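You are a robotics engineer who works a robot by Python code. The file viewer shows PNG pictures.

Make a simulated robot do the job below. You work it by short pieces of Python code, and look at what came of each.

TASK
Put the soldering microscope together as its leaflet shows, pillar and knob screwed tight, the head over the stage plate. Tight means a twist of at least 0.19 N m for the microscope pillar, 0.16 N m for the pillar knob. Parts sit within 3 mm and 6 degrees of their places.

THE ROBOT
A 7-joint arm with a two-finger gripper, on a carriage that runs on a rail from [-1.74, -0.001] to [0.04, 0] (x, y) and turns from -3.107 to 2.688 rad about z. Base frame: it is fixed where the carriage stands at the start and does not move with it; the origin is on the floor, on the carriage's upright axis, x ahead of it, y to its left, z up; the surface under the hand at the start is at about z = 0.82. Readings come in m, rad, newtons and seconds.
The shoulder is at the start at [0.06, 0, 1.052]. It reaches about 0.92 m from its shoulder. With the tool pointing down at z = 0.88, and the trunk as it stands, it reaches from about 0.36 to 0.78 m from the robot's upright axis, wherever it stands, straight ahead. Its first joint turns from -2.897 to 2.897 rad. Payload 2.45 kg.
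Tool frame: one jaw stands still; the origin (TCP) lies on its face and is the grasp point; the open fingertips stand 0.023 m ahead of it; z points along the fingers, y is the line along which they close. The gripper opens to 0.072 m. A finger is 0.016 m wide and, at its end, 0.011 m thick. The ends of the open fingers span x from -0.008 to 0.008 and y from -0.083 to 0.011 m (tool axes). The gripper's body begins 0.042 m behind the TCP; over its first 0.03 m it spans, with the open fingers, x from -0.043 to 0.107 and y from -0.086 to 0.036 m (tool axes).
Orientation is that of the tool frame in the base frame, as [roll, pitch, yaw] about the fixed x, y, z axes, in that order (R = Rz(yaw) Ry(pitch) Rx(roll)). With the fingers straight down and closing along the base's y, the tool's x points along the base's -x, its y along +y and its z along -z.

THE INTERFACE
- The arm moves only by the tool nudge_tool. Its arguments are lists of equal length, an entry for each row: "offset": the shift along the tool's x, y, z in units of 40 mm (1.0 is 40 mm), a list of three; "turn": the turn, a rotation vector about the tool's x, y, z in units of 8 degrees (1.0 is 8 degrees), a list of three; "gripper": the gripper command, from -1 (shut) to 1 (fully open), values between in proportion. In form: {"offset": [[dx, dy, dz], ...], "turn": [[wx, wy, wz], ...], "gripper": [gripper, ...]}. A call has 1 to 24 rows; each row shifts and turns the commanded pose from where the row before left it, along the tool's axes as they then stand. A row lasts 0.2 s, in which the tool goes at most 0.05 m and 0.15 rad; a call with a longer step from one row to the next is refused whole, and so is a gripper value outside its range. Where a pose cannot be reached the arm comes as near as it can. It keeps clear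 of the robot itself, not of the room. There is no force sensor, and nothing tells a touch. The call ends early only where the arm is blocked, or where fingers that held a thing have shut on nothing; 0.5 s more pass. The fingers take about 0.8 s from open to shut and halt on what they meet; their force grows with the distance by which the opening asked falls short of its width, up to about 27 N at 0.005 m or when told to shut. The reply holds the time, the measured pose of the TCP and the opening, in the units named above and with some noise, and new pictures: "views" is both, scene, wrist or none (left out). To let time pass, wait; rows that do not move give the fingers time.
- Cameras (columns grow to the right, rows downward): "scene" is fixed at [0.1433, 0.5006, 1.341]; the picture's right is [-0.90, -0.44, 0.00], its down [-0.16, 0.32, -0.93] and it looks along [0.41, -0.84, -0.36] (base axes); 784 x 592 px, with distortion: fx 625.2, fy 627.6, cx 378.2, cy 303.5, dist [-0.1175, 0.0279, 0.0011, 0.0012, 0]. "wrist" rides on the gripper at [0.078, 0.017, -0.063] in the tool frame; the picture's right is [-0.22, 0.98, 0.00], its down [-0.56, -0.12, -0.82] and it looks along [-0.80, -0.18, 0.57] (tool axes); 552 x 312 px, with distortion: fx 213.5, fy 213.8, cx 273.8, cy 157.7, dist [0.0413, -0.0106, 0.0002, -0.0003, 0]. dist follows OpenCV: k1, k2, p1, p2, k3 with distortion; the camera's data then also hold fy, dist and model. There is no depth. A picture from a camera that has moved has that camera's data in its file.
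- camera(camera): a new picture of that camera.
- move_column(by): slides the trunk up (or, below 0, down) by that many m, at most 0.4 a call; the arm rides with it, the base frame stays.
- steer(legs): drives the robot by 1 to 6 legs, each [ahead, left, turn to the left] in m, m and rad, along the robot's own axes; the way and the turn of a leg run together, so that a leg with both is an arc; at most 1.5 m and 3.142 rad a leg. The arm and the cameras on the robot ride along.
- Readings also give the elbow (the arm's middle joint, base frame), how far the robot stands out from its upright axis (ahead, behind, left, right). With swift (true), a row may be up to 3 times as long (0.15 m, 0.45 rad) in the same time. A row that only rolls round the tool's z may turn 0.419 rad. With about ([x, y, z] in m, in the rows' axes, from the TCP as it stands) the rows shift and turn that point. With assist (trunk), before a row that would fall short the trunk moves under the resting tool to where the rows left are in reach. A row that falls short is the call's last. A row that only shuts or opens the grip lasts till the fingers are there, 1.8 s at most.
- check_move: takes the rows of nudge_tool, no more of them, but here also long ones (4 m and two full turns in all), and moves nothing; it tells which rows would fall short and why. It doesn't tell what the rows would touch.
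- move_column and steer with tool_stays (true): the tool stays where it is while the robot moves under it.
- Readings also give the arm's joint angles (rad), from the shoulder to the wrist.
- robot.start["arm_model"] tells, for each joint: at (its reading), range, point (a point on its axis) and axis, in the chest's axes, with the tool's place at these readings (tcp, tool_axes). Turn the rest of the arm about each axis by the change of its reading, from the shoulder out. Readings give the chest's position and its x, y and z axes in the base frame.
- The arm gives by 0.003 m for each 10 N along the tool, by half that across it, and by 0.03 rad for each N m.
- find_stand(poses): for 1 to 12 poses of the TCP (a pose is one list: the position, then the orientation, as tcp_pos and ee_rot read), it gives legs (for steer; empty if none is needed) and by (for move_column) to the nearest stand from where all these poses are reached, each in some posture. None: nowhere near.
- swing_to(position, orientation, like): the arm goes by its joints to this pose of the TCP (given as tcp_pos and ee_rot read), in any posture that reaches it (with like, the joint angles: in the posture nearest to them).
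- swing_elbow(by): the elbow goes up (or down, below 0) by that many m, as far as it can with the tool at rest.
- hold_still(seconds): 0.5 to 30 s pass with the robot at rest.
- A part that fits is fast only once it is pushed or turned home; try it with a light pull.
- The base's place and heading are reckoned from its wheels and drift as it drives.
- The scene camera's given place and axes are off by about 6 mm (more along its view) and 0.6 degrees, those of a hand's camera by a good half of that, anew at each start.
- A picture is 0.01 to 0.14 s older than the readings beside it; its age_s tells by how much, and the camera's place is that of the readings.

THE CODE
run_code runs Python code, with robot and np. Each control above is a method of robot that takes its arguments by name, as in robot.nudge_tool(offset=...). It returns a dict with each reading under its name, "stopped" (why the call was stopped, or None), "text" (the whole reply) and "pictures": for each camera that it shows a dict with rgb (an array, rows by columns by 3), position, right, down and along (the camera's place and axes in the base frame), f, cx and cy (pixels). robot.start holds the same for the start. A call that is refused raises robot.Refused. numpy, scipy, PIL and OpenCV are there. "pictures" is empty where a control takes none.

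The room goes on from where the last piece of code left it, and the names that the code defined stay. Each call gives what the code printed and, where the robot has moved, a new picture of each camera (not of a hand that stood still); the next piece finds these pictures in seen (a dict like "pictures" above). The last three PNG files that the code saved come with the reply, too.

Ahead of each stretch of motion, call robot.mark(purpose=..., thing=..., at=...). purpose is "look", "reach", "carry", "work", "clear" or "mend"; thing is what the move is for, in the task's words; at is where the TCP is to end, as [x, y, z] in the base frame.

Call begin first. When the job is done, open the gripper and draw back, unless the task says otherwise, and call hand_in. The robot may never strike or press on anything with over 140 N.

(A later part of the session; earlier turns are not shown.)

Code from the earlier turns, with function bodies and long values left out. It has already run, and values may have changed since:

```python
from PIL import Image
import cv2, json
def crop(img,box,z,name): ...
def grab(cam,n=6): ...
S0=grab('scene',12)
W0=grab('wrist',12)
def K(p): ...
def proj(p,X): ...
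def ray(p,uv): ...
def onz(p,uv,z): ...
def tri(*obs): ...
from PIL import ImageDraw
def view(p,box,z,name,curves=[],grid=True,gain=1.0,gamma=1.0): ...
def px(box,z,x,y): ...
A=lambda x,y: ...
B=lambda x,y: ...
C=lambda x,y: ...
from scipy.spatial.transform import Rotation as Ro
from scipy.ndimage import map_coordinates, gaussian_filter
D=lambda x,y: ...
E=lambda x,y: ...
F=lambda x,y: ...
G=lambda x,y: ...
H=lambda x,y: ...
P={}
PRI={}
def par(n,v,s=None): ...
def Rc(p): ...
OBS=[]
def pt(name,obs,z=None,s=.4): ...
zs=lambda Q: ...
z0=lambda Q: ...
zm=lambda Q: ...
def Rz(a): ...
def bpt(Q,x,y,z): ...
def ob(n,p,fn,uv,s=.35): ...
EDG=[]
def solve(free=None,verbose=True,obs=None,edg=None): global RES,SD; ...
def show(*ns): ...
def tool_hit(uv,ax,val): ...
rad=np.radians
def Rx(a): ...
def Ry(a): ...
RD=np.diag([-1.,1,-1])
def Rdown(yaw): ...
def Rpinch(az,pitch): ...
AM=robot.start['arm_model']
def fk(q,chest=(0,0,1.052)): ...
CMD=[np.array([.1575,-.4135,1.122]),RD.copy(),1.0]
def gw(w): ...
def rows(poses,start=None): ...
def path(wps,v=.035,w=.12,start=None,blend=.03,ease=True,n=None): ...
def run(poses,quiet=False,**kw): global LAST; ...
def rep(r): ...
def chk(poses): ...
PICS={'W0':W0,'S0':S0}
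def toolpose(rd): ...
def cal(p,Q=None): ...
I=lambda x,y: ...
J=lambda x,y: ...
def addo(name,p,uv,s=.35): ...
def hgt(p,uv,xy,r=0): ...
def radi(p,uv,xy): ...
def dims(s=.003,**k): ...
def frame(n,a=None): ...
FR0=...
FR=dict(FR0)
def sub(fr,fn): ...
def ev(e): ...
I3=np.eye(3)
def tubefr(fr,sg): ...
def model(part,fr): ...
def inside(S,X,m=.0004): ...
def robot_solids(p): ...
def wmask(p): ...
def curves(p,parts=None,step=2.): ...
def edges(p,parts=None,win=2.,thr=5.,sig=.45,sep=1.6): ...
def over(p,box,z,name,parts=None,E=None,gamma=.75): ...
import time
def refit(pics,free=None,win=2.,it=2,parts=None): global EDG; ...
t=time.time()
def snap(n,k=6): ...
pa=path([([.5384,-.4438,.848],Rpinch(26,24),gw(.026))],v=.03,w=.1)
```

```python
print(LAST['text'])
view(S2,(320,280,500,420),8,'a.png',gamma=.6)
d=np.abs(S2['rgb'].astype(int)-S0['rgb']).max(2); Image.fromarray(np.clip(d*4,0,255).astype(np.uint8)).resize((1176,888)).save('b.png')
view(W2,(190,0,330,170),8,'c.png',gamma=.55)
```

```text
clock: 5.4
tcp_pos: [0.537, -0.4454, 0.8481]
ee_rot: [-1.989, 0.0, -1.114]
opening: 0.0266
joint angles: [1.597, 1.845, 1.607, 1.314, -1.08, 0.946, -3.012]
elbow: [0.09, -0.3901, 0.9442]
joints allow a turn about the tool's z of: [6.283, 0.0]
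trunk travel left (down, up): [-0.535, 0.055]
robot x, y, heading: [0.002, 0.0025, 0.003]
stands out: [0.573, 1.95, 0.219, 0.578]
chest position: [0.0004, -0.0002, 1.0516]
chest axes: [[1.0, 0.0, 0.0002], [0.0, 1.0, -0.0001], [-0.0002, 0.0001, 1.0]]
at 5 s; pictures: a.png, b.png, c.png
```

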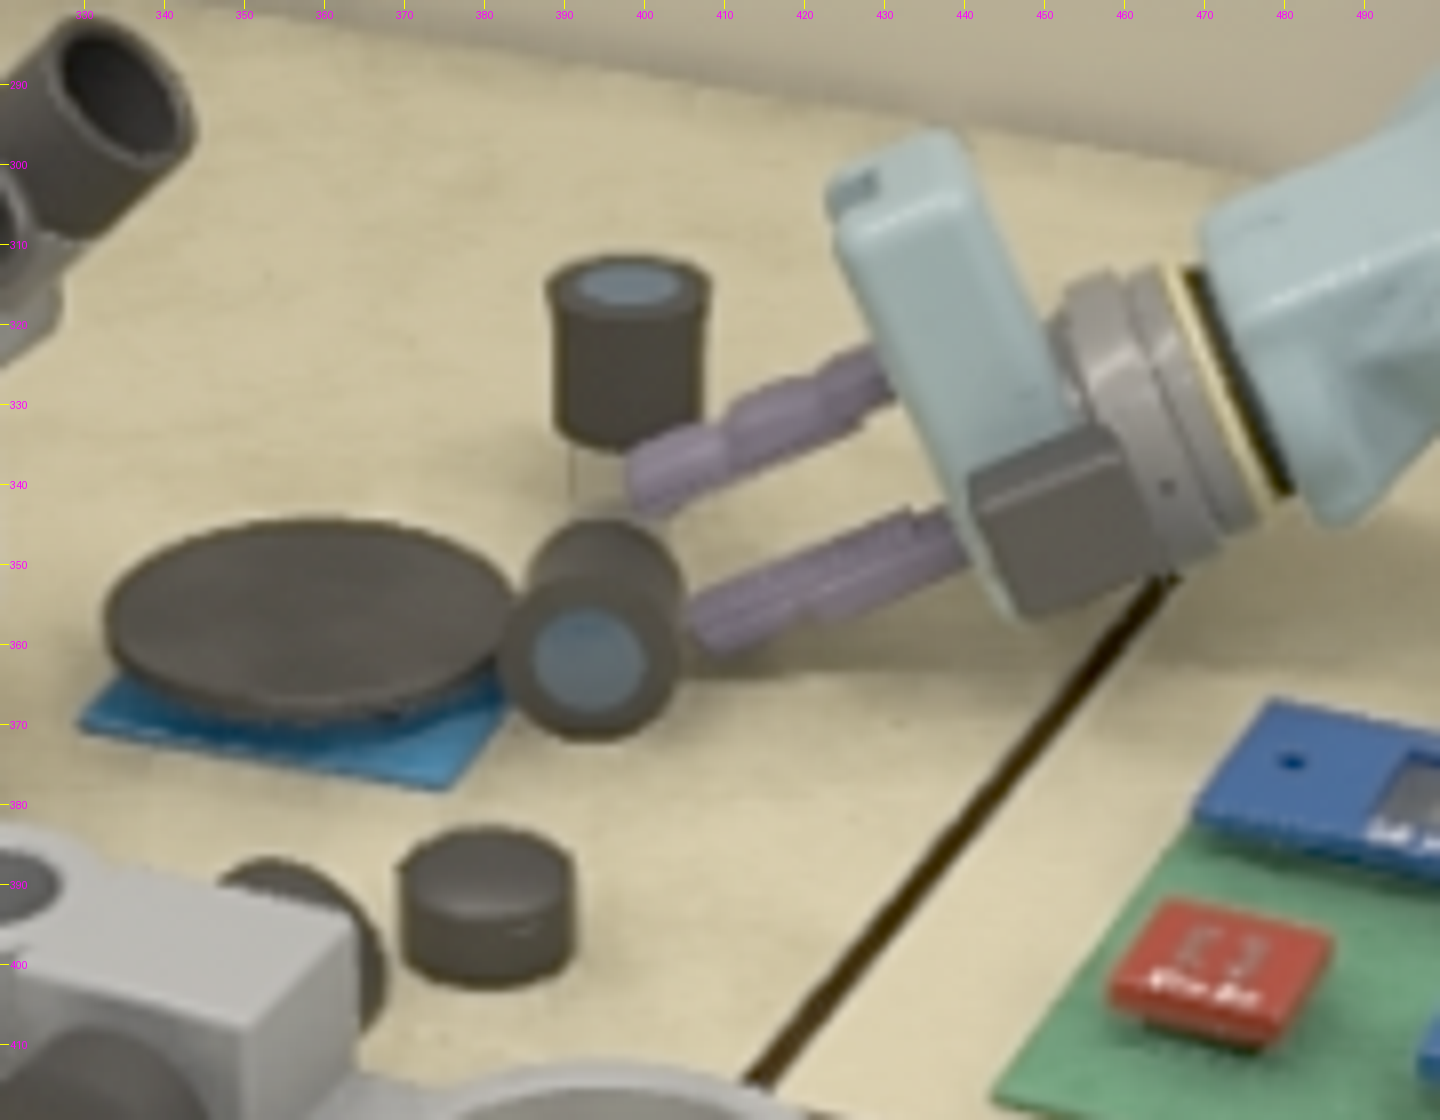

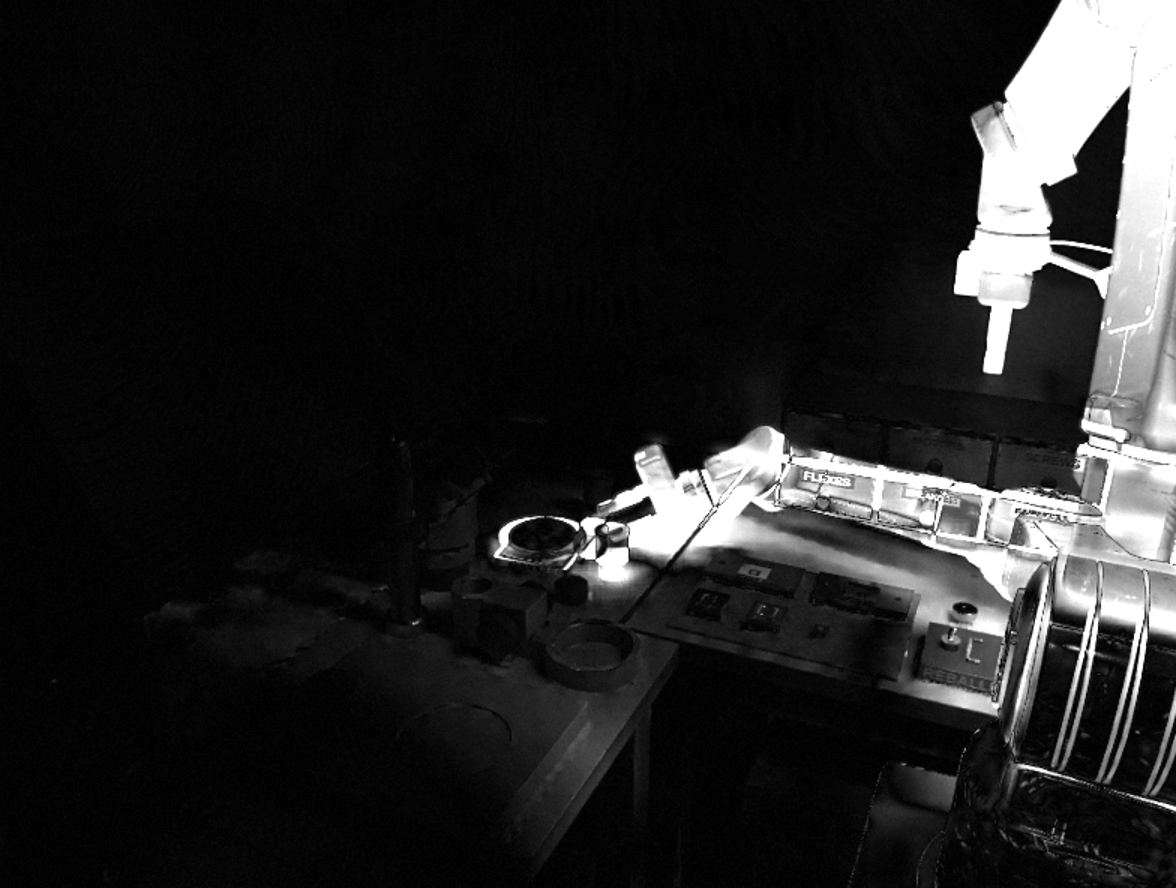

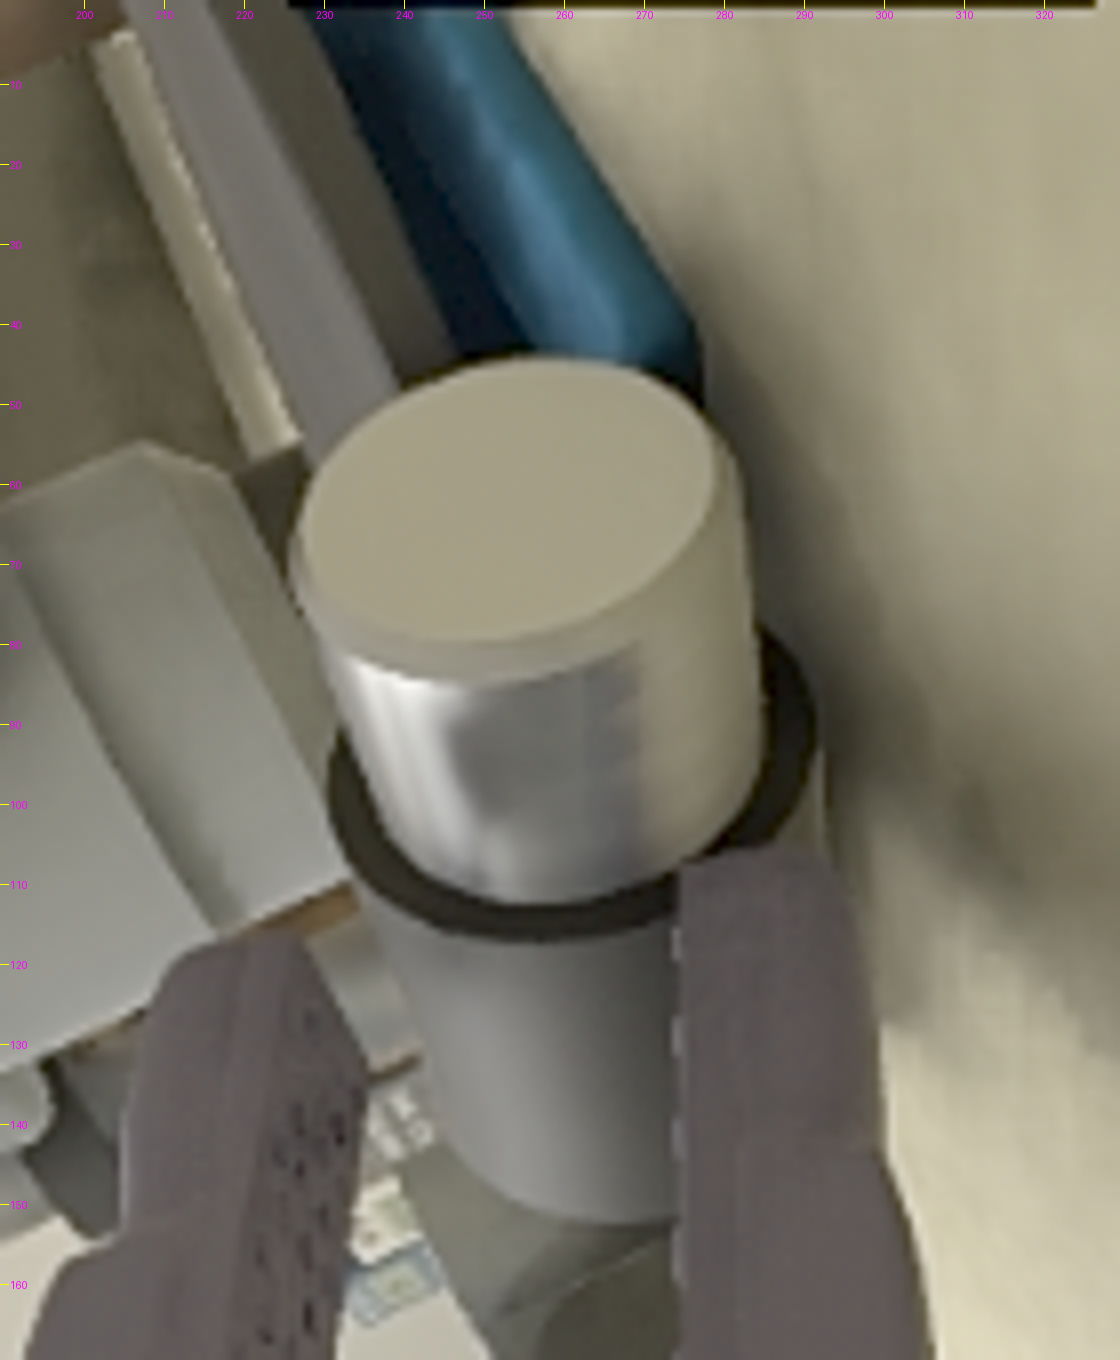

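```python
AX=np.array(AM['axis']);AX/=np.linalg.norm(AX,axis=1)[:,None];PT=np.array(AM['point']);RNG=np.array(AM['range'])
def fkJ(q,cz=1.0516):
    R=np.eye(3);t=np.zeros(3);pts=[];ax=[];ch=np.array([.0004,-.0002,cz])
    for i in range(7):
        pts.append(R@PT[i]+t+ch);ax.append(R@AX[i]); Ri=cv2.Rodrigues(AX[i]*(q[i]-AM['at'][i]))[0]; t=t+R@(PT[i]-Ri@PT[i]); R=R@Ri
    p=R@np.array(AM['tcp'])+t+ch; pts=np.array(pts);ax=np.array(ax)
    return p,R@np.array(AM['tool_axes']).T,np.r_[np.cross(ax,p-pts).T,ax.T],pts
def ik(q,p2,R2,cz=1.0516,it=30):
    q=np.array(q,float)
    for i in range(it):
        p,R,Jm,_=fkJ(q,cz); e=np.r_[p2-p,Ro.from_matrix(R2@R.T).as_rotvec()]
        if np.linalg.norm(e)<1e-5: break
        dq=Jm.T@np.linalg.solve(Jm@Jm.T+1e-5*np.eye(6),e); q+=dq*min(1,.2/np.abs(dq).max())
    return q,np.linalg.norm(e)
def sim(poses,q=None,every=2,cz=None,pr=True):
    q=np.array(LAST['joint angles'] if q is None else q); cz=cz or LAST['chest position'][2]; mx=0; Q_=[]
    for i,(p,R,g) in enumerate(poses):
        q2,e=ik(q,p,R,cz); st=np.abs(q2-q).max(); mx=max(mx,st); q=q2; Q_.append(q)
        if pr and (i%every==0 or i==len(poses)-1): print(i,q.round(2),'step %.2f'%st,'elbow',fkJ(q,cz)[3][3].round(2),'LIM' if ((q<RNG[:,0])|(q>RNG[:,1])).any() else '','ERR' if e>1e-3 else '')
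    Q_=np.array(Q_); print('max step %.2f, margin %.2f'%(mx,min((Q_-RNG[:,0]).min(),(RNG[:,1]-Q_).min()))); global SIMQ; SIMQ=Q_
    return q
p0=path([([.53,-.456,.862],Rpinch(20,25),gw(.03))],start=[np.array([.1575,-.4135,1.122]),RD,1.])[:11]
sim(p0,robot.start['joint angles'],5); print(W1['rd']['joint angles'])
sim(pa,W1['rd']['joint angles'],1); print(LAST['joint angles'])
# new poses
par('pl2',P['pl']+[.0105,.002]); FR['plate']=frame('pl2')
top=onz(cal(S2),px((320,280),8,588,661),P['zt']+.0203); bot=onz(cal(W2),px((190,0),8,508,498),P['zt']+.0175); print(top,bot,np.linalg.norm(top-bot))
w=cal(W2); d=ray(w,px((190,0),8,508,498)); ts=np.linspace(.08,.14,600); X=w['position']+ts[:,None]*d; bot=X[np.abs(np.linalg.norm(X-top,axis=1)-.057).argmin()]; print(bot)
def free6(n,o,R,s=.003,sr=.05):
    par(n+'_o',o,s); par(n+'_a',[0,0,0],sr)
    return lambda Q:(Q[n+'_o'],R@cv2.Rodrigues(np.array(Q[n+'_a'],float))[0])
def alignz(a): a=np.array(a,float); return Ro.align_vectors([a/np.linalg.norm(a)],[[0,0,1]])[0].as_matrix()
FR['e1']=free6('e1L',bot,alignz(top-bot))
S2['fr']=dict(FR);W2['fr']=dict(FR)
over(W2,(60,0,380,230),4.5,'a.png'); over(S2,(320,280,500,420),8,'b.png')
view(W2,(200,0,290,60),14,'c.png',gamma=.5,gain=2.5)
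```

```text
0 [ 1.68  0.25  0.42  1.91 -0.41  1.15 -1.58] step 0.06 elbow [ 0.06 -0.13  1.44]  
5 [ 1.75  0.42  0.66  2.03 -0.09  0.57 -1.88] step 0.11 elbow [ 0.05 -0.2   1.41]  
10 [ 1.8   0.84  0.94  1.97 -0.12  0.22 -2.21] step 0.10 elbow [ 0.02 -0.32  1.3 ]  
max step 0.12, margin 0.53
[1.798, 0.841, 0.939, 1.972, -0.134, 0.223, -2.208]
0 [ 1.8   0.89  0.96  1.96 -0.15  0.21 -2.24] step 0.05 elbow [ 0.02 -0.33  1.29]  
1 [ 1.79  0.97  1.    1.93 -0.2   0.21 -2.3 ] step 0.08 elbow [ 0.02 -0.35  1.26]  
2 [ 1.78  1.06  1.03  1.89 -0.25  0.22 -2.38] step 0.09 elbow [ 0.02 -0.36  1.23]  
3 [ 1.77  1.15  1.07  1.84 -0.3   0.25 -2.46] step 0.09 elbow [ 0.02 -0.38  1.2 ]  
4 [ 1.76  1.23  1.1   1.78 -0.36  0.3  -2.55] step 0.09 elbow [ 0.02 -0.39  1.17]  
5 [ 1.74  1.32  1.14  1.72 -0.41  0.36 -2.64] step 0.10 elbow [ 0.03 -0.4   1.14]  
6 [ 1.72  1.41  1.19  1.65 -0.47  0.43 -2.75] step 0.11 elbow [ 0.04 -0.4   1.1 ]  
7 [ 1.69  1.49  1.23  1.57 -0.52  0.52 -2.87] step 0.12 elbow [ 0.05 -0.41  1.07]  
8 [ 1.65  1.57  1.28  1.48 -0.56  0.62 -3.  ] step 0.13 elbow [ 0.06 -0.41  1.04] LIM 
9 [ 1.61  1.64  1.32  1.38 -0.6   0.73 -3.14] step 0.14 elbow [ 0.08 -0.41  1.01] LIM 
10 [ 1.58  1.67  1.34  1.32 -0.61  0.79 -3.22] step 0.08 elbow [ 0.09 -0.4   1.  ] LIM 
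max step 0.14, margin -0.22
[1.597, 1.845, 1.607, 1.314, -1.08, 0.946, -3.012]
[ 0.5621 -0.3964  0.842 ] [ 0.5732 -0.4642  0.8392] 0.06877532153099557
[ 0.5838 -0.4488  0.836 ]
at 5 s; pictures: a.png, b.png, c.png
```

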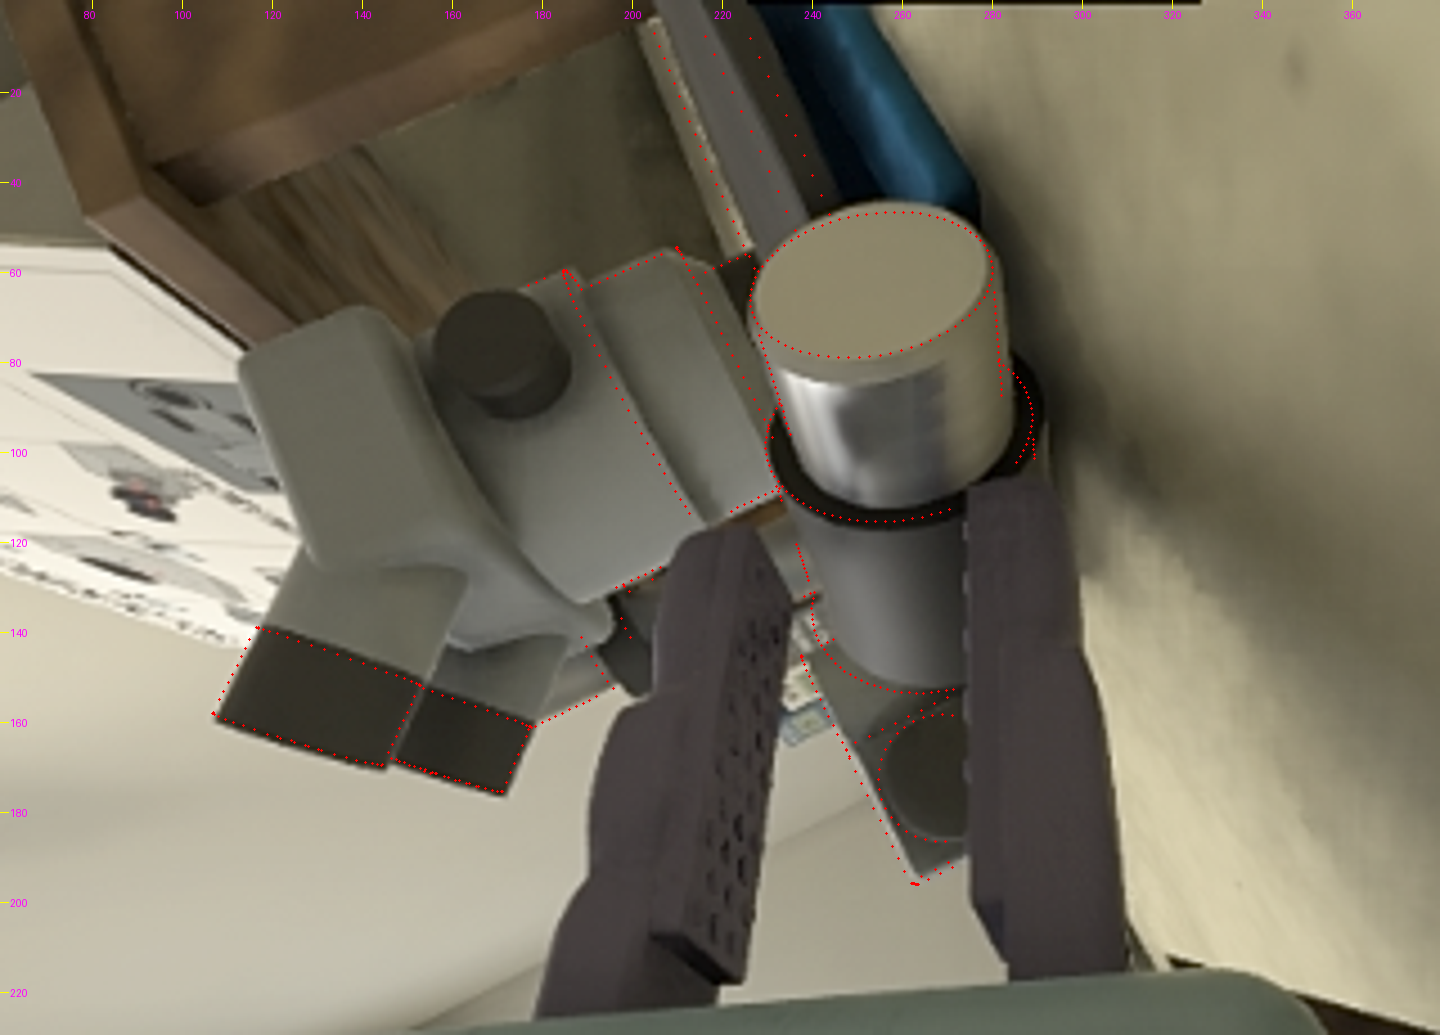

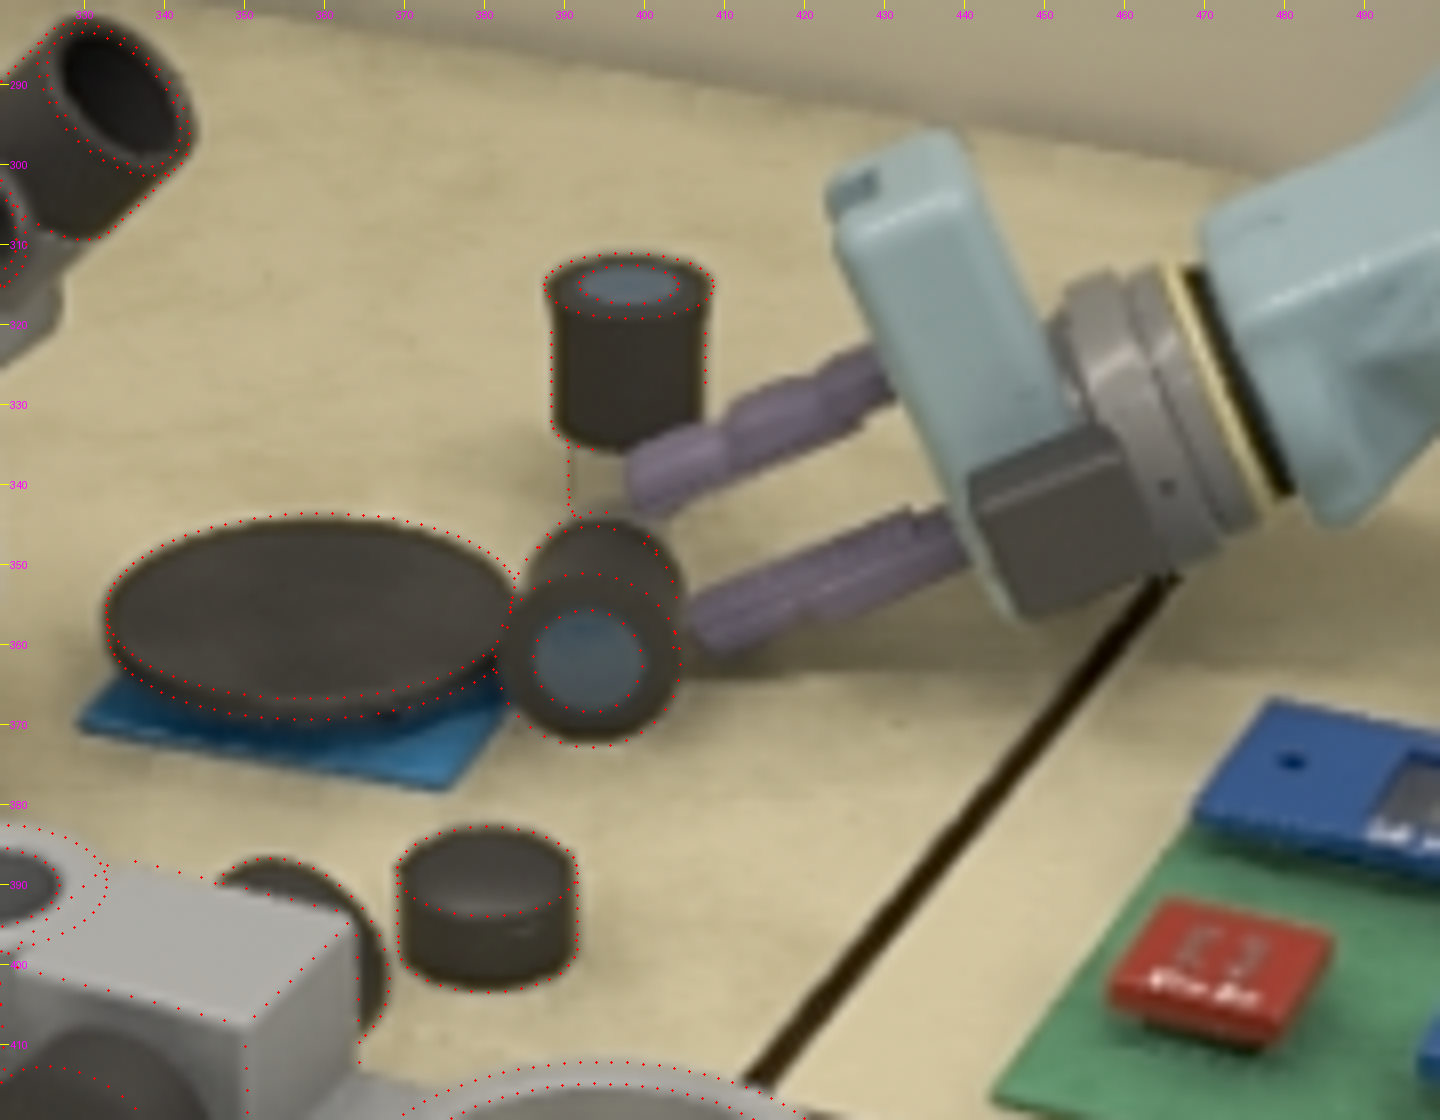

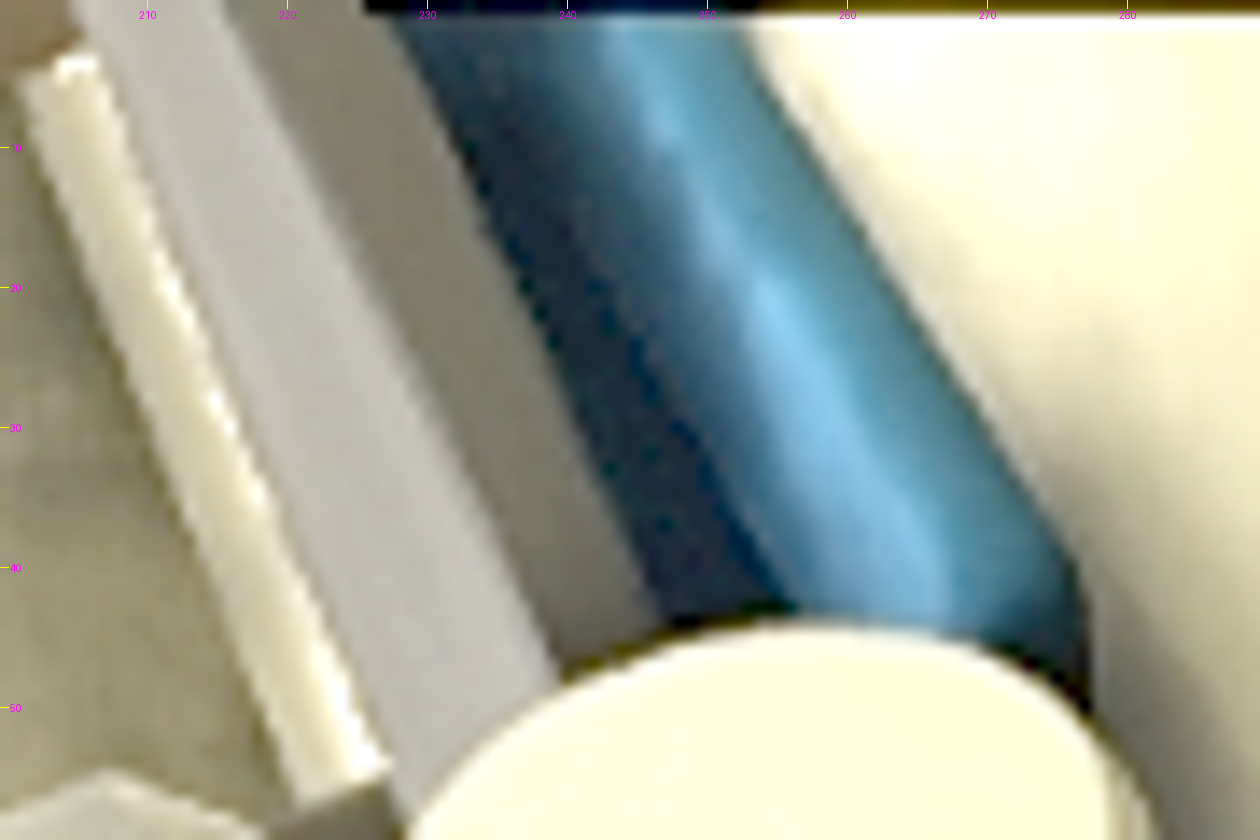

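```python
class Trk(dict):
    def __getitem__(s,k): s.used.add(k); return dict.__getitem__(s,k)
RM=Ro.from_matrix([Rc(w)@toolpose(w['rd'])[1] for w in (W0,W1,W2)]).mean().as_matrix()
for k in ('w_w',): P.pop(k,None); PRI.pop(k,None)
def reg(n):
    for c in 'SW':
        p=PICS[c+str(n)]; p['n']=n; p['T']=toolpose(p['rd']); p['_R']=Rc(p)
    par('T%s'%n,np.zeros(6),np.array([.0004]*3+[.0012]*3))
def tool(p,Q=None):
    d=(P if Q is None else Q)['T%s'%p['n']]; return p['T'][0]+d[:3],cv2.Rodrigues(np.array(d[3:]))[0]@p['T'][1]
def cal(p,Q=None):
    Q=P if Q is None else Q; q=dict(p)
    if p['cam']=='s': R=p['_R']; R2=cv2.Rodrigues(Q['s_r'])[0]@R; q['position']=p['position']+R.T@Q['s_t']
    else:
        o,Rt=tool(p,Q); R2=cv2.Rodrigues(Q['w_r'])[0]@RM@Rt.T; q['position']=o+Rt@(np.array([.078,.017,-.063])+RM.T@Q['w_t'])
    q['right'],q['down'],q['along']=R2; q['_R']=R2; return q
for n in range(3): reg(n)
def solve(free=None,verbose=True,obs=None,edg=None,iters=6):
    global SD,RES
    obs=OBS if obs is None else obs; edg=EDG if edg is None else edg
    blocks=[(lambda Q,o=o:(proj(cal(o[1],Q),o[2](Q))[0]-o[3])/o[4]) for o in obs]+[(lambda Q,e=e:((proj(cal(e[1],Q),e[2](Q))-e[3])*e[4]).sum(1)/e[5]) for e in edg]+list(CON.values())
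    names=list(P) if free is None else list(free); ix={}; n=0
    for k in names: ix[k]=n; n+=P[k].size
    dep=[]
    for b in blocks: t=Trk(P); t.used=set(); b(t); dep.append([k for k in t.used if k in ix])
    for it in range(iters):
        Hs=np.eye(n)*1.; g=np.zeros(n); cost=0; cnt=0
        for b,ks in zip(blocks,dep):
            if not ks: continue
            r=np.atleast_1d(b(P)); cols=[];id_=[];Q=dict(P)
            for k in ks:
                for j in range(P[k].size):
                    v=P[k].copy().reshape(-1); v[j]+=1e-6; Q[k]=v.reshape(P[k].shape); cols.append((b(Q)-r)/1e-6); id_.append(ix[k]+j)
                Q[k]=P[k]
            Jm=np.array(cols).T; w=1/(1+(r/1.8)**2); Hs[np.ix_(id_,id_)]+=Jm.T@(Jm*w[:,None]); g[id_]+=Jm.T@(w*r); cost+=(w*r*r).sum(); cnt+=len(r)
        for k,(v,s) in PRI.items():
            if k in ix: i=np.arange(ix[k],ix[k]+P[k].size); Hs[i,i]+=1/np.square(s); g[i]+=np.ravel((P[k]-v)/np.square(s))
        dx=-np.linalg.solve(Hs,g)
        for k in names: P[k]=np.array(P[k]+dx[ix[k]:ix[k]+P[k].size].reshape(P[k].shape))
        if np.abs(dx).max()<3e-5: break
    sd=np.sqrt(np.diag(np.linalg.inv(Hs)))
    for k in names: SD[k]=sd[ix[k]:ix[k]+P[k].size].reshape(P[k].shape)
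    if verbose: print('rms %.2f n %d it %d'%(np.sqrt(cost/cnt),cnt,it))
CON={}
# better part models: barrel chamfer, tube rim
_model=model
def model(part,fr):
    C,S=_model(part,fr)
    if part in('e1','e2'):
        C=[c for c in C if not c[3].endswith('cir e_rb 0')]; C.append(('c',fr,[ev('e_rb'),ev('e_ch')],part+' chamfer')); C.append(('c',fr,[ev('e_rb-e_ch'),ev(0)],part+' end')); C.append(('c',fr,[ev('e_rb'),ev('e_hb')],part+' neck'))
        S[0]=('c',fr,[ev(x) for x in ('e_rb','e_ch','e_hb',0)]); S.append(('c',fr,[ev(x) for x in ('e_rb-e_ch*.6',0,'e_ch+.001',0)]))
    if part=='pillar': C=[c for c in C if 'p_rs' not in c[3]]
    if part=='head':
        C=[c for c in C if not c[3].endswith('cir h_r1 h_z0') and not c[3].endswith('sil h_r0') and not c[3].endswith('sil h_r1')]
        C+=[('c',fr,[ev('h_r1'),ev('h_zc')],'head chamfer'),('c',fr,[ev('h_r0'),ev('h_z0')],'head obj top'),('s',fr,[ev('h_r0'),ev(0),ev('h_z0')],'head sil0'),('s',fr,[ev('h_r1'),ev('h_zc'),ev('h_z1')],'head sil1')]
        S[1]=('c',fr,[ev(x) for x in ('h_r1','h_zc','h_z1',0)]); S.append(('c',fr,[ev(x) for x in ('h_r0+.003','h_z0','h_zc+.001',0)]))
    return C,S
dims(e_ch=.0015,h_zc=.033,h_z0=.025,p_rs=.003)
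OBS[:]=[o for o in OBS if o[0] not in('tip','tc','blue2')]
tp=lambda p,v:(lambda Q:tool(p,Q)[0]+tool(p,Q)[1]@np.array(v,float))
ob('tip',S0,tp(S0,[0,.0085,.023]),px((620,130),8,333,948),.5)
ob('tip',S2,tp(S2,[-.008,.004,.023]),px((320,280),8,700,638),.7)
ob('tipw',W0,tp(W0,[.008,0,.023]),(275,107),2.)
P['e1L_o']=P['e1L_o']+[-.002,-.002,0]
for w in (3,2,1.5): refit([S0,W0,W1,W2,S2],win=w,it=1)
show('s_r','s_t','w_r','w_t','zt','T0','T1','T2','b','pl','pl2','pl_h','pl_r','pl_t','e1L_o','e1L_a','e_rb','e_r','e_rt','e_h','e_hb','e_ch','h_ta','h_tx','h_tz','h_ti')
for w in (W0,W1,W2): print(cal(w)['position']-w['position'])
print([ (o[0],proj(cal(o[1]),o[2](P))[0]-o[3]) for o in OBS if o[0].startswith('tip')]); print(FR['e1'](P))
over(W2,(60,0,380,230),4.5,'a.png',E=EDG)
```

```text
rms 0.59 n 4865 it 5
rms 0.48 n 4929 it 5
rms 0.43 n 4826 it 5
s_r [ 0.0126  0.0035 -0.0077] +- [0.0005 0.0015 0.0006]
s_t [-0.0032 -0.0036  0.0058] +- [0.0015 0.0007 0.0016]
w_r [ 0.0032 -0.0052 -0.0012] +- [0.0011 0.0013 0.0009]
w_t [-0.001  -0.0022 -0.0085] +- [0.0005 0.0005 0.0006]
zt 0.8206 +- 0.0006
T0 [-0.0001  0.0003 -0.0001  0.0003  0.0001  0.0001] +- [0.0004 0.0004 0.0004 0.0009 0.001  0.0009]
T1 [ 0.0002 -0.0001 -0.0002 -0.0015  0.0007  0.001 ] +- [0.0003 0.0003 0.0003 0.0008 0.0009 0.0009]
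T2 [-0.0002 -0.0002  0.0002  0.002   0.0005  0.0003] +- [0.0004 0.0003 0.0003 0.001  0.0009 0.001 ]
b [ 0.6452 -0.026 ] +- [0.0007 0.0008]
pl [ 0.6228 -0.4041] +- [0.0006 0.0006]
pl2 [ 0.633  -0.3998] +- [0.0006 0.0007]
pl_h 0.0179 +- 0.0001
pl_r 0.047 +- 0.0001
pl_t 0.0054 +- 0.0001
e1L_o [ 0.5822 -0.4532  0.8379] +- [0.0006 0.0007 0.0006]
e1L_a [-0.0808  0.0317 -0.0113] +- [0.0044 0.0058 0.0492]
e_rb 0.0149 +- 0.0001
e_r 0.0187 +- 0.0001
e_rt 0.0204 +- 0.0001
e_h 0.0571 +- 0.0002
e_hb 0.0214 +- 0.0002
e_ch 0.0015 +- 0.003
h_ta 0.7771 +- 0.0053
h_tx 0.0649 +- 0.0002
h_tz 0.1725 +- 0.0003
h_ti 0.015 +- 0.0002
[-0.0085 -0.0024  0.0036]
[-0.0067 -0.0087 -0.0003]
[-0.0001 -0.0101  0.0013]
[('tip', array([-0.1226, -0.2402])), ('tip', array([-0.5289, -0.2099])), ('tipw', array([-2.9467,  0.572 ]))]
(array([ 0.5822, -0.4532,  0.8379]), array([[ 0.8755,  0.3556, -0.327 ],
       [ 0.2854,  0.1655,  0.944 ],
       [ 0.3899, -0.9198,  0.0435]]))
at 5 s; pictures: a.png
```

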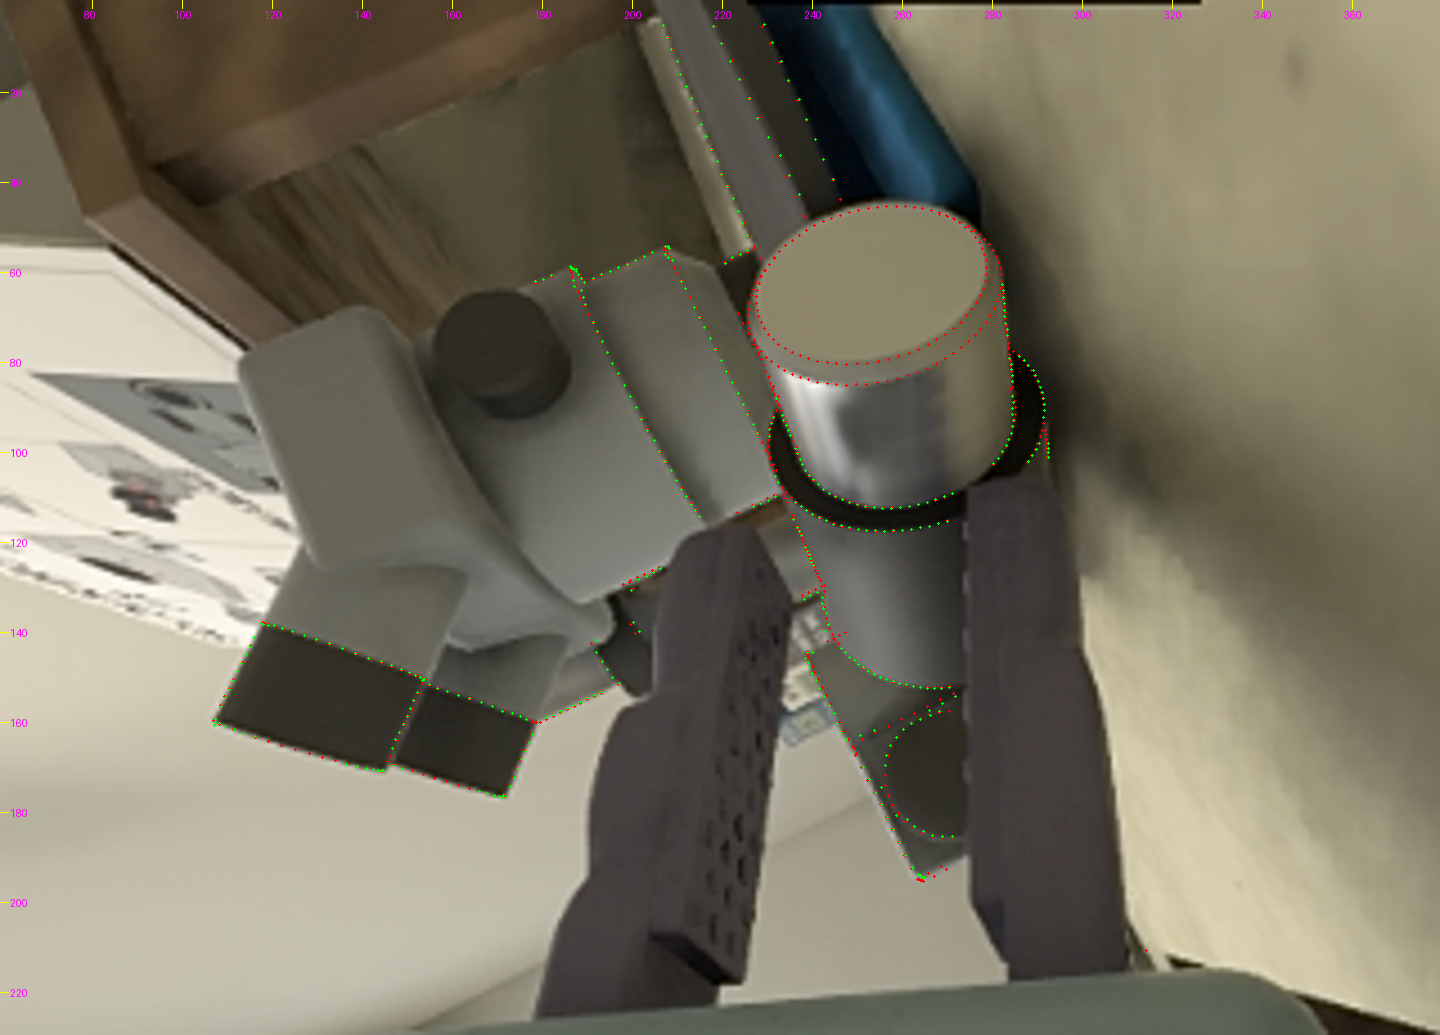

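```python
s=cal(S2); w=cal(W2); zt=float(P['zt'])
print('sheet',onz(s,px((320,280),8,78,730),zt),onz(s,px((320,280),8,447,794),zt),onz(w,(277,40.5),zt))
s=cal(S0); print('sheet0',onz(s,B(336,568),zt),onz(s,B(703,638),zt),onz(cal(W1),I(303,95),zt))
print('pedestal foot',[onz(w,px((200,0),14,*u),zt+.004) for u in [(570,200),(680,410),(790,595)]])
print('leaflet',tri((s,(92,394)),(cal(W0),px((280,70),5,1117,712)))[0])
def ony(p,uv,y): d=ray(p,uv); return p['position']+d*(y-p['position'][1])/d[1]
c=onz(s,(284.5,284),.968); print(c,ony(s,(205,130),c[1]))
c=onz(s,D(388,437),zt); print('drawers',c,ony(s,D(410,133),c[1]),'wall',onz(s,(323,277),zt),'reball',onz(s,D(818,950),zt))
def boxpts(x0,x1,y0,y1,z0,z1,h=.008):
    g=[np.linspace(a,b,max(2,int(np.ceil((b-a)/h))+1)) for a,b in((x0,x1),(y0,y1),(z0,z1))]; X=np.array(np.meshgrid(*g,indexing='ij')); m=np.zeros(X.shape[1:],bool)
    m[[0,-1]]=1;m[:,[0,-1]]=1;m[:,:,[0,-1]]=1; return X[:,m].T
def cylpts(r,z0,z1,h=.008):
    t=np.linspace(0,2*np.pi,max(12,int(6.3*r/h)),endpoint=False); return np.array([[r*np.cos(a),r*np.sin(a),z] for z in np.linspace(z0,z1,max(2,int((z1-z0)/h)+1)) for a in t]+[[0,0,z0],[0,0,z1]])
GB={'body':np.r_[boxpts(-.024,.024,-.086,.036,-.075,-.042),boxpts(-.043,-.02,-.02,.02,-.085,-.05)],'cam':boxpts(.072,.107,-.002,.036,-.095,-.053),'wrist':np.r_[cylpts(.042,-.11,-.075),cylpts(.052,-.22,-.12,.015)]}
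def fing(w): return np.r_[boxpts(-.008,.008,0,.011,0,.023,.004),boxpts(-.008,.008,0,.014,-.042,-.003),boxpts(-.008,.008,-w-.011,-w,0,.023,.004),boxpts(-.008,.008,-w-.014,-w,-.042,-.003)]
def sdf(S,X):
    o=np.full(len(X),9.)
    for k,f,a in S:
        c,R=f(P); Y=(X-c)@R; a=[x(P) for x in a]
        if k=='c':
            r=np.hypot(Y[:,0],Y[:,1]); d=np.stack([np.maximum(r-a[0],a[3]-r) if a[3] else r-a[0],np.maximum(a[1]-Y[:,2],Y[:,2]-a[2])],1)
        else: d=np.stack([np.maximum(a[2*i]-Y[:,i],Y[:,i]-a[2*i+1]) for i in range(3)],1)
        o=np.minimum(o,np.linalg.norm(np.maximum(d,0),axis=1)+np.minimum(d.max(1),0))
    return o
W_=lambda Q:(np.zeros(3),I3); wb=lambda *a,f=W_:('b',f,[ev(x) for x in a])
ENV={'table':[wb(.403,1.1,-.28,1,.7,'zt'),wb(-1,1.1,-.9,-.28,.7,'zt')],'drawers':[wb(-.02,.415,-.82,-.605,.8,.965)],'stencils':[wb(.19,.435,-.47,-.29,.8,.842)],'reball':[wb(-.1,.18,-.47,-.29,.8,.875)],
 'shelf':[wb(.738,1.,-.36,.09,.8,.975)],'leaflet':[wb(0,.01,-.35,.08,0,.32,f=lambda Q:(np.array([.742,0,.968]),Ry(rad(30))))]}
def clear(poses,q=None,skip=(),held=None,lim=.02,sub_=2,start=None):
    Ms={k:model(k,f)[1] for k,f in FR.items() if f is not None and k not in skip}; Ms.update({k:v for k,v in ENV.items() if k not in skip}); best={}
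    prev=start or CMD; q=np.array(LAST['joint angles'] if q is None else q); cz=LAST['chest position'][2]
    for i,cur in enumerate(poses):
        for u in np.arange(1,sub_+1)/sub_:
            p=prev[0]+(cur[0]-prev[0])*u; R=Ro.from_rotvec(u*Ro.from_matrix(cur[1]@prev[1].T).as_rotvec()).as_matrix()@prev[1]; w=(prev[2]+(cur[2]-prev[2])*u+1)*.036
            parts=dict(GB,fing=fing(w if held is None else LAST['opening']))
            if held is not None: parts['held']=held
            for n,X in parts.items():
                X=p+X@R.T
                for k,S in Ms.items():
                    d=sdf(S,X).min()
                    if d<best.get((n,k),(lim,))[0]: best[n,k]=(d,i)
        q,_=ik(q,cur[0],cur[1],cz); J_=fkJ(q,cz)[3]; X=np.concatenate([np.linspace(J_[a],J_[b],12) for a,b in((2,3),(3,4),(4,5))])
        for k,S in Ms.items():
            d=sdf(S,X).min()-.06
            if d<best.get(('arm',k),(lim*2,))[0]: best['arm',k]=(d,i)
        prev=cur
    print('clear:',', '.join('%s-%s %.0fmm@%d'%(a,b,d*1000,i) for (a,b),(d,i) in sorted(best.items(),key=lambda x:x[1])))
o,R=FR['e1'](P); a=R[:,2].copy(); topc=o+a*P['e_h']; a[2]=0; a/=np.linalg.norm(a); yaw=np.degrees(np.arctan2(-a[0],a[1])); print(topc,yaw)
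Ge=np.r_[(topc+a*.006)[:2],zt+.028]
pa=path([([.515,-.452,.89],Rpinch(22,32),gw(.035)),([.53,-.42,.95],Rz(rad(19))@Ry(-rad(25))@Rdown(35),gw(.06)),(Ge+[0,0,.055],Rdown(yaw),1.)],v=.03,w=.13)
q=sim(pa); clear(pa)
```

```text
sheet [ 0.6686 -0.3547  0.8206] [ 0.5809 -0.3634  0.8206] [ 0.5888 -0.4513  0.8206]
sheet0 [ 0.6654 -0.3573  0.8206] [ 0.577  -0.3633  0.8206] [ 0.5823 -0.4508  0.8206]
pedestal foot [array([ 0.6356, -0.4276,  0.8246]), array([ 0.6238, -0.4266,  0.8246]), array([ 0.6116, -0.4277,  0.8246])]
leaflet [0.7441 0.0738 0.9752]
[ 0.7596 -0.364   0.968 ] [ 0.909  -0.364   1.2309]
drawers [ 0.4042 -0.6385  0.8206] [ 0.4051 -0.6385  0.9621] wall [ 0.9397 -0.7875  0.8206] reball [ 0.1782 -0.3123  0.8206]
[ 0.5635 -0.3993  0.8404] 19.107606036984652
0 [ 1.62  1.8   1.58  1.36 -1.1   0.91 -2.93] step 0.09 elbow [ 0.08 -0.4   0.96]  
2 [ 1.65  1.63  1.5   1.47 -1.15  0.83 -2.6 ] step 0.19 elbow [ 0.06 -0.41  1.03]  
4 [ 1.63  1.49  1.4   1.53 -1.17  0.77 -2.22] step 0.18 elbow [ 0.08 -0.41  1.08]  
6 [ 1.58  1.36  1.31  1.54 -1.17  0.78 -1.91] step 0.15 elbow [ 0.1  -0.4   1.13]  
8 [ 1.51  1.25  1.24  1.52 -1.15  0.85 -1.68] step 0.11 elbow [ 0.12 -0.39  1.17]  
10 [ 1.44  1.17  1.17  1.47 -1.11  0.98 -1.51] step 0.08 elbow [ 0.15 -0.37  1.19]  
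12 [ 1.33  1.12  1.06  1.43 -1.13  1.04 -1.28] step 0.13 elbow [ 0.18 -0.35  1.21]  
14 [ 1.21  1.09  0.94  1.38 -1.15  1.12 -1.06] step 0.10 elbow [ 0.22 -0.34  1.22]  
16 [ 1.08  1.1   0.83  1.28 -1.17  1.26 -0.91] step 0.07 elbow [ 0.26 -0.32  1.21]  
17 [ 1.05  1.11  0.8   1.25 -1.17  1.3  -0.88] step 0.04 elbow [ 0.27 -0.31  1.21]  
max step 0.19, margin 0.08
clear: fing-e1 3mm@0, arm-reball 14mm@0, fing-table 14mm@0, wrist-stencils 16mm@0, body-stencils 19mm@0, body-table 19mm@0, arm-drawers 30mm@0
at 5 s; pictures: none, as the robot has not moved
```

```python
_snap=snap
def snap(n,k=6): _snap(n,k); reg(n)
robot.mark(purpose='mend',thing='eyepiece',at=Ge.tolist())
r=run(pa); snap(3)
over(W3,(60,0,500,240),3.3,'a.png')
```

```text
t 9.5 cmd [ 0.5615 -0.3937  0.9036] meas-cmd mm [-0.1 -1.4  0.4] rot deg [-0.12  0.08 -0.11] open 0.0713 q [1.045, 1.101, 0.782, 1.253, -1.15, 1.29, -0.88] elbow [0.2697, -0.3119, 1.2121] chest z 1.0512
fk-cmd mm [-0.9 -0.5  0.7] cam resid world mm [ 0.8  1.3 -0.1]
at 9 s; pictures: scene, wrist, a.png
```

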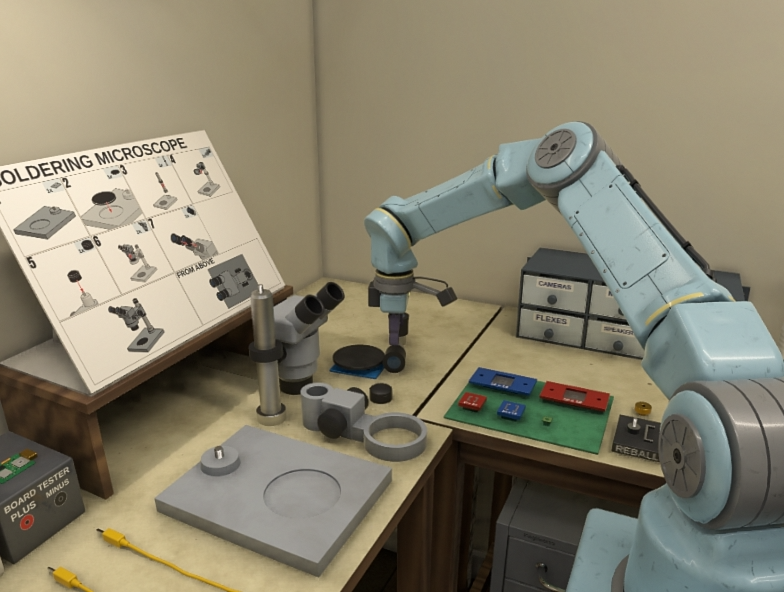

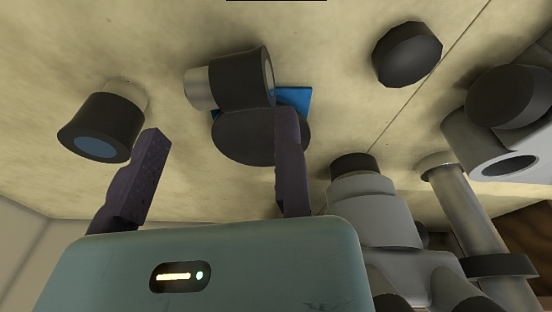

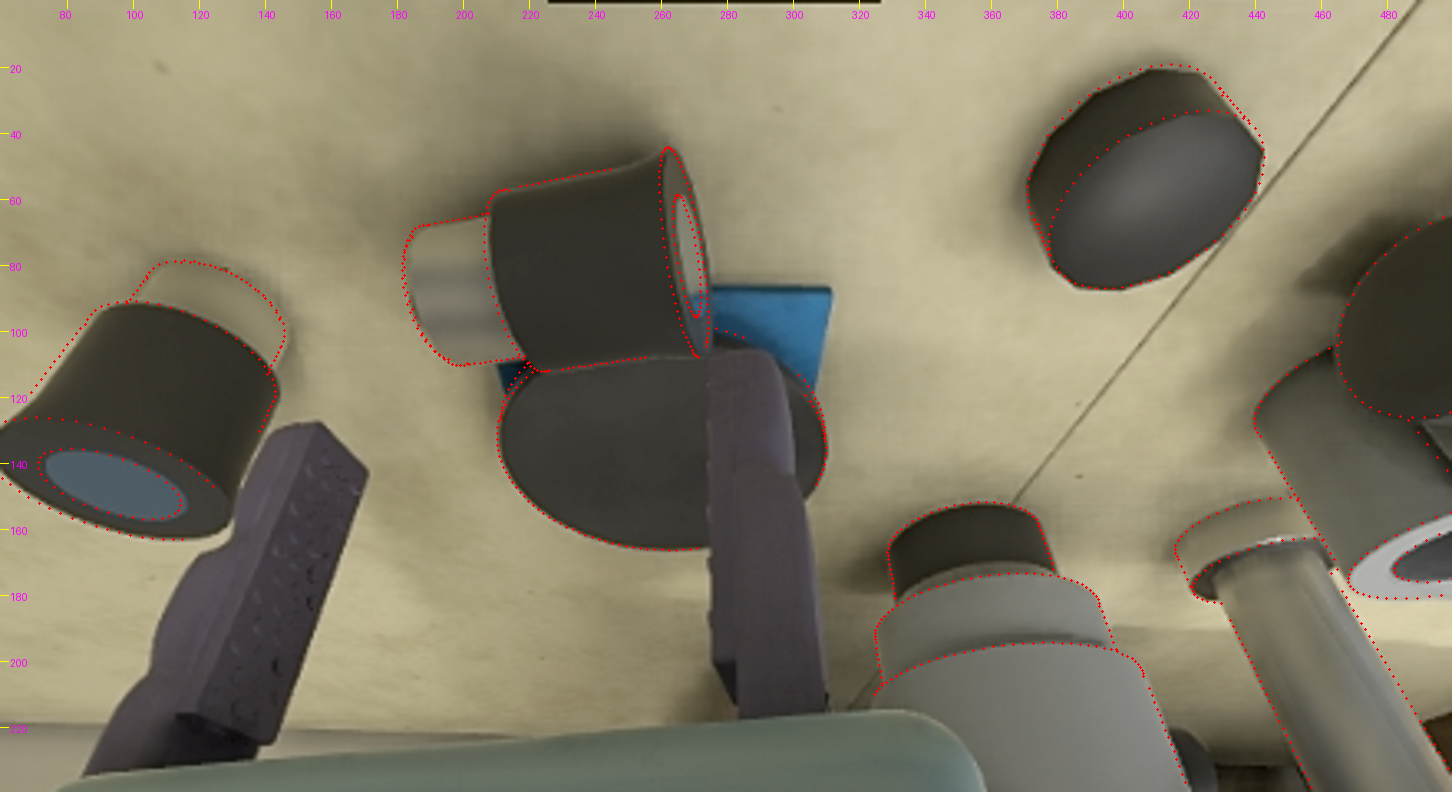

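```python
CMD[0]=CMD[0]+[-.0009,-.001,.0005]
refit([W3],win=2.5,it=2)
show('s_r','s_t','w_r','w_t','zt','T3','b','pl2','e2','kn','pi','br','hd','e1L_o')
zt=float(P['zt']); o,R=FR['e1'](P); a=R[:,2].copy(); topc=o+a*P['e_h']; a[2]=0; a/=np.linalg.norm(a); yaw=np.degrees(np.arctan2(-a[0],a[1])); print(topc,yaw)
Ge=np.r_[(topc+a*.0003)[:2],zt+.029]
pa=path([(Ge+a*.005+[0,0,.006],Rdown(yaw)),(Ge,)],v=.016,blend=.005); sim(pa,pr=False); clear(pa)
pa.append((pa[-1][0],pa[-1][1],gw(.053)))
r=run(pa)
```

```text
rms 0.48 n 5818 it 5
rms 0.47 n 5821 it 5
s_r [ 0.0128  0.0045 -0.0074] +- [0.0004 0.0011 0.0005]
s_t [-0.0028 -0.0038  0.004 ] +- [0.0012 0.0007 0.0013]
w_r [ 0.0036 -0.0062 -0.0012] +- [0.0008 0.001  0.0008]
w_t [-0.0012 -0.0024 -0.0086] +- [0.0004 0.0004 0.0005]
zt 0.8203 +- 0.0005
T3 [-0.0002 -0.0004  0.0003  0.0006 -0.0002  0.0009] +- [0.0003 0.0003 0.0003 0.0007 0.0008 0.0008]
b [ 0.6456 -0.025 ] +- [0.0006 0.0007]
pl2 [ 0.634  -0.3997] +- [0.0004 0.0005]
e2 [ 0.6073 -0.515 ] +- [0.0004 0.0005]
kn [ 0.5451 -0.3085] +- [0.0004 0.0005]
pi [ 0.6723 -0.1794] +- [0.0005 0.0006]
br [ 0.6    -0.2018] +- [0.0004 0.0005]
hd [ 0.692  -0.2799] +- [0.0005 0.0005]
e1L_o [ 0.5827 -0.4526  0.8376] +- [0.0004 0.0005 0.0005]
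[ 0.5635 -0.3988  0.84  ] 19.67051828252609
max step 0.02, margin 0.87
clear: fing-e1 -0mm@4, fing-table 6mm@4, fing-plate 16mm@4, fing-e2 18mm@4
t 11.9 cmd [ 0.5634 -0.3985  0.8493] meas-cmd mm [0.  0.1 0.1] rot deg [-0.14  0.13 -0.04] open 0.0569 q [1.035, 1.199, 0.771, 1.229, -1.196, 1.22, -0.845] elbow [0.28, -0.321, 1.1726] chest z 1.0521
at 12 s; pictures: scene, wrist
```

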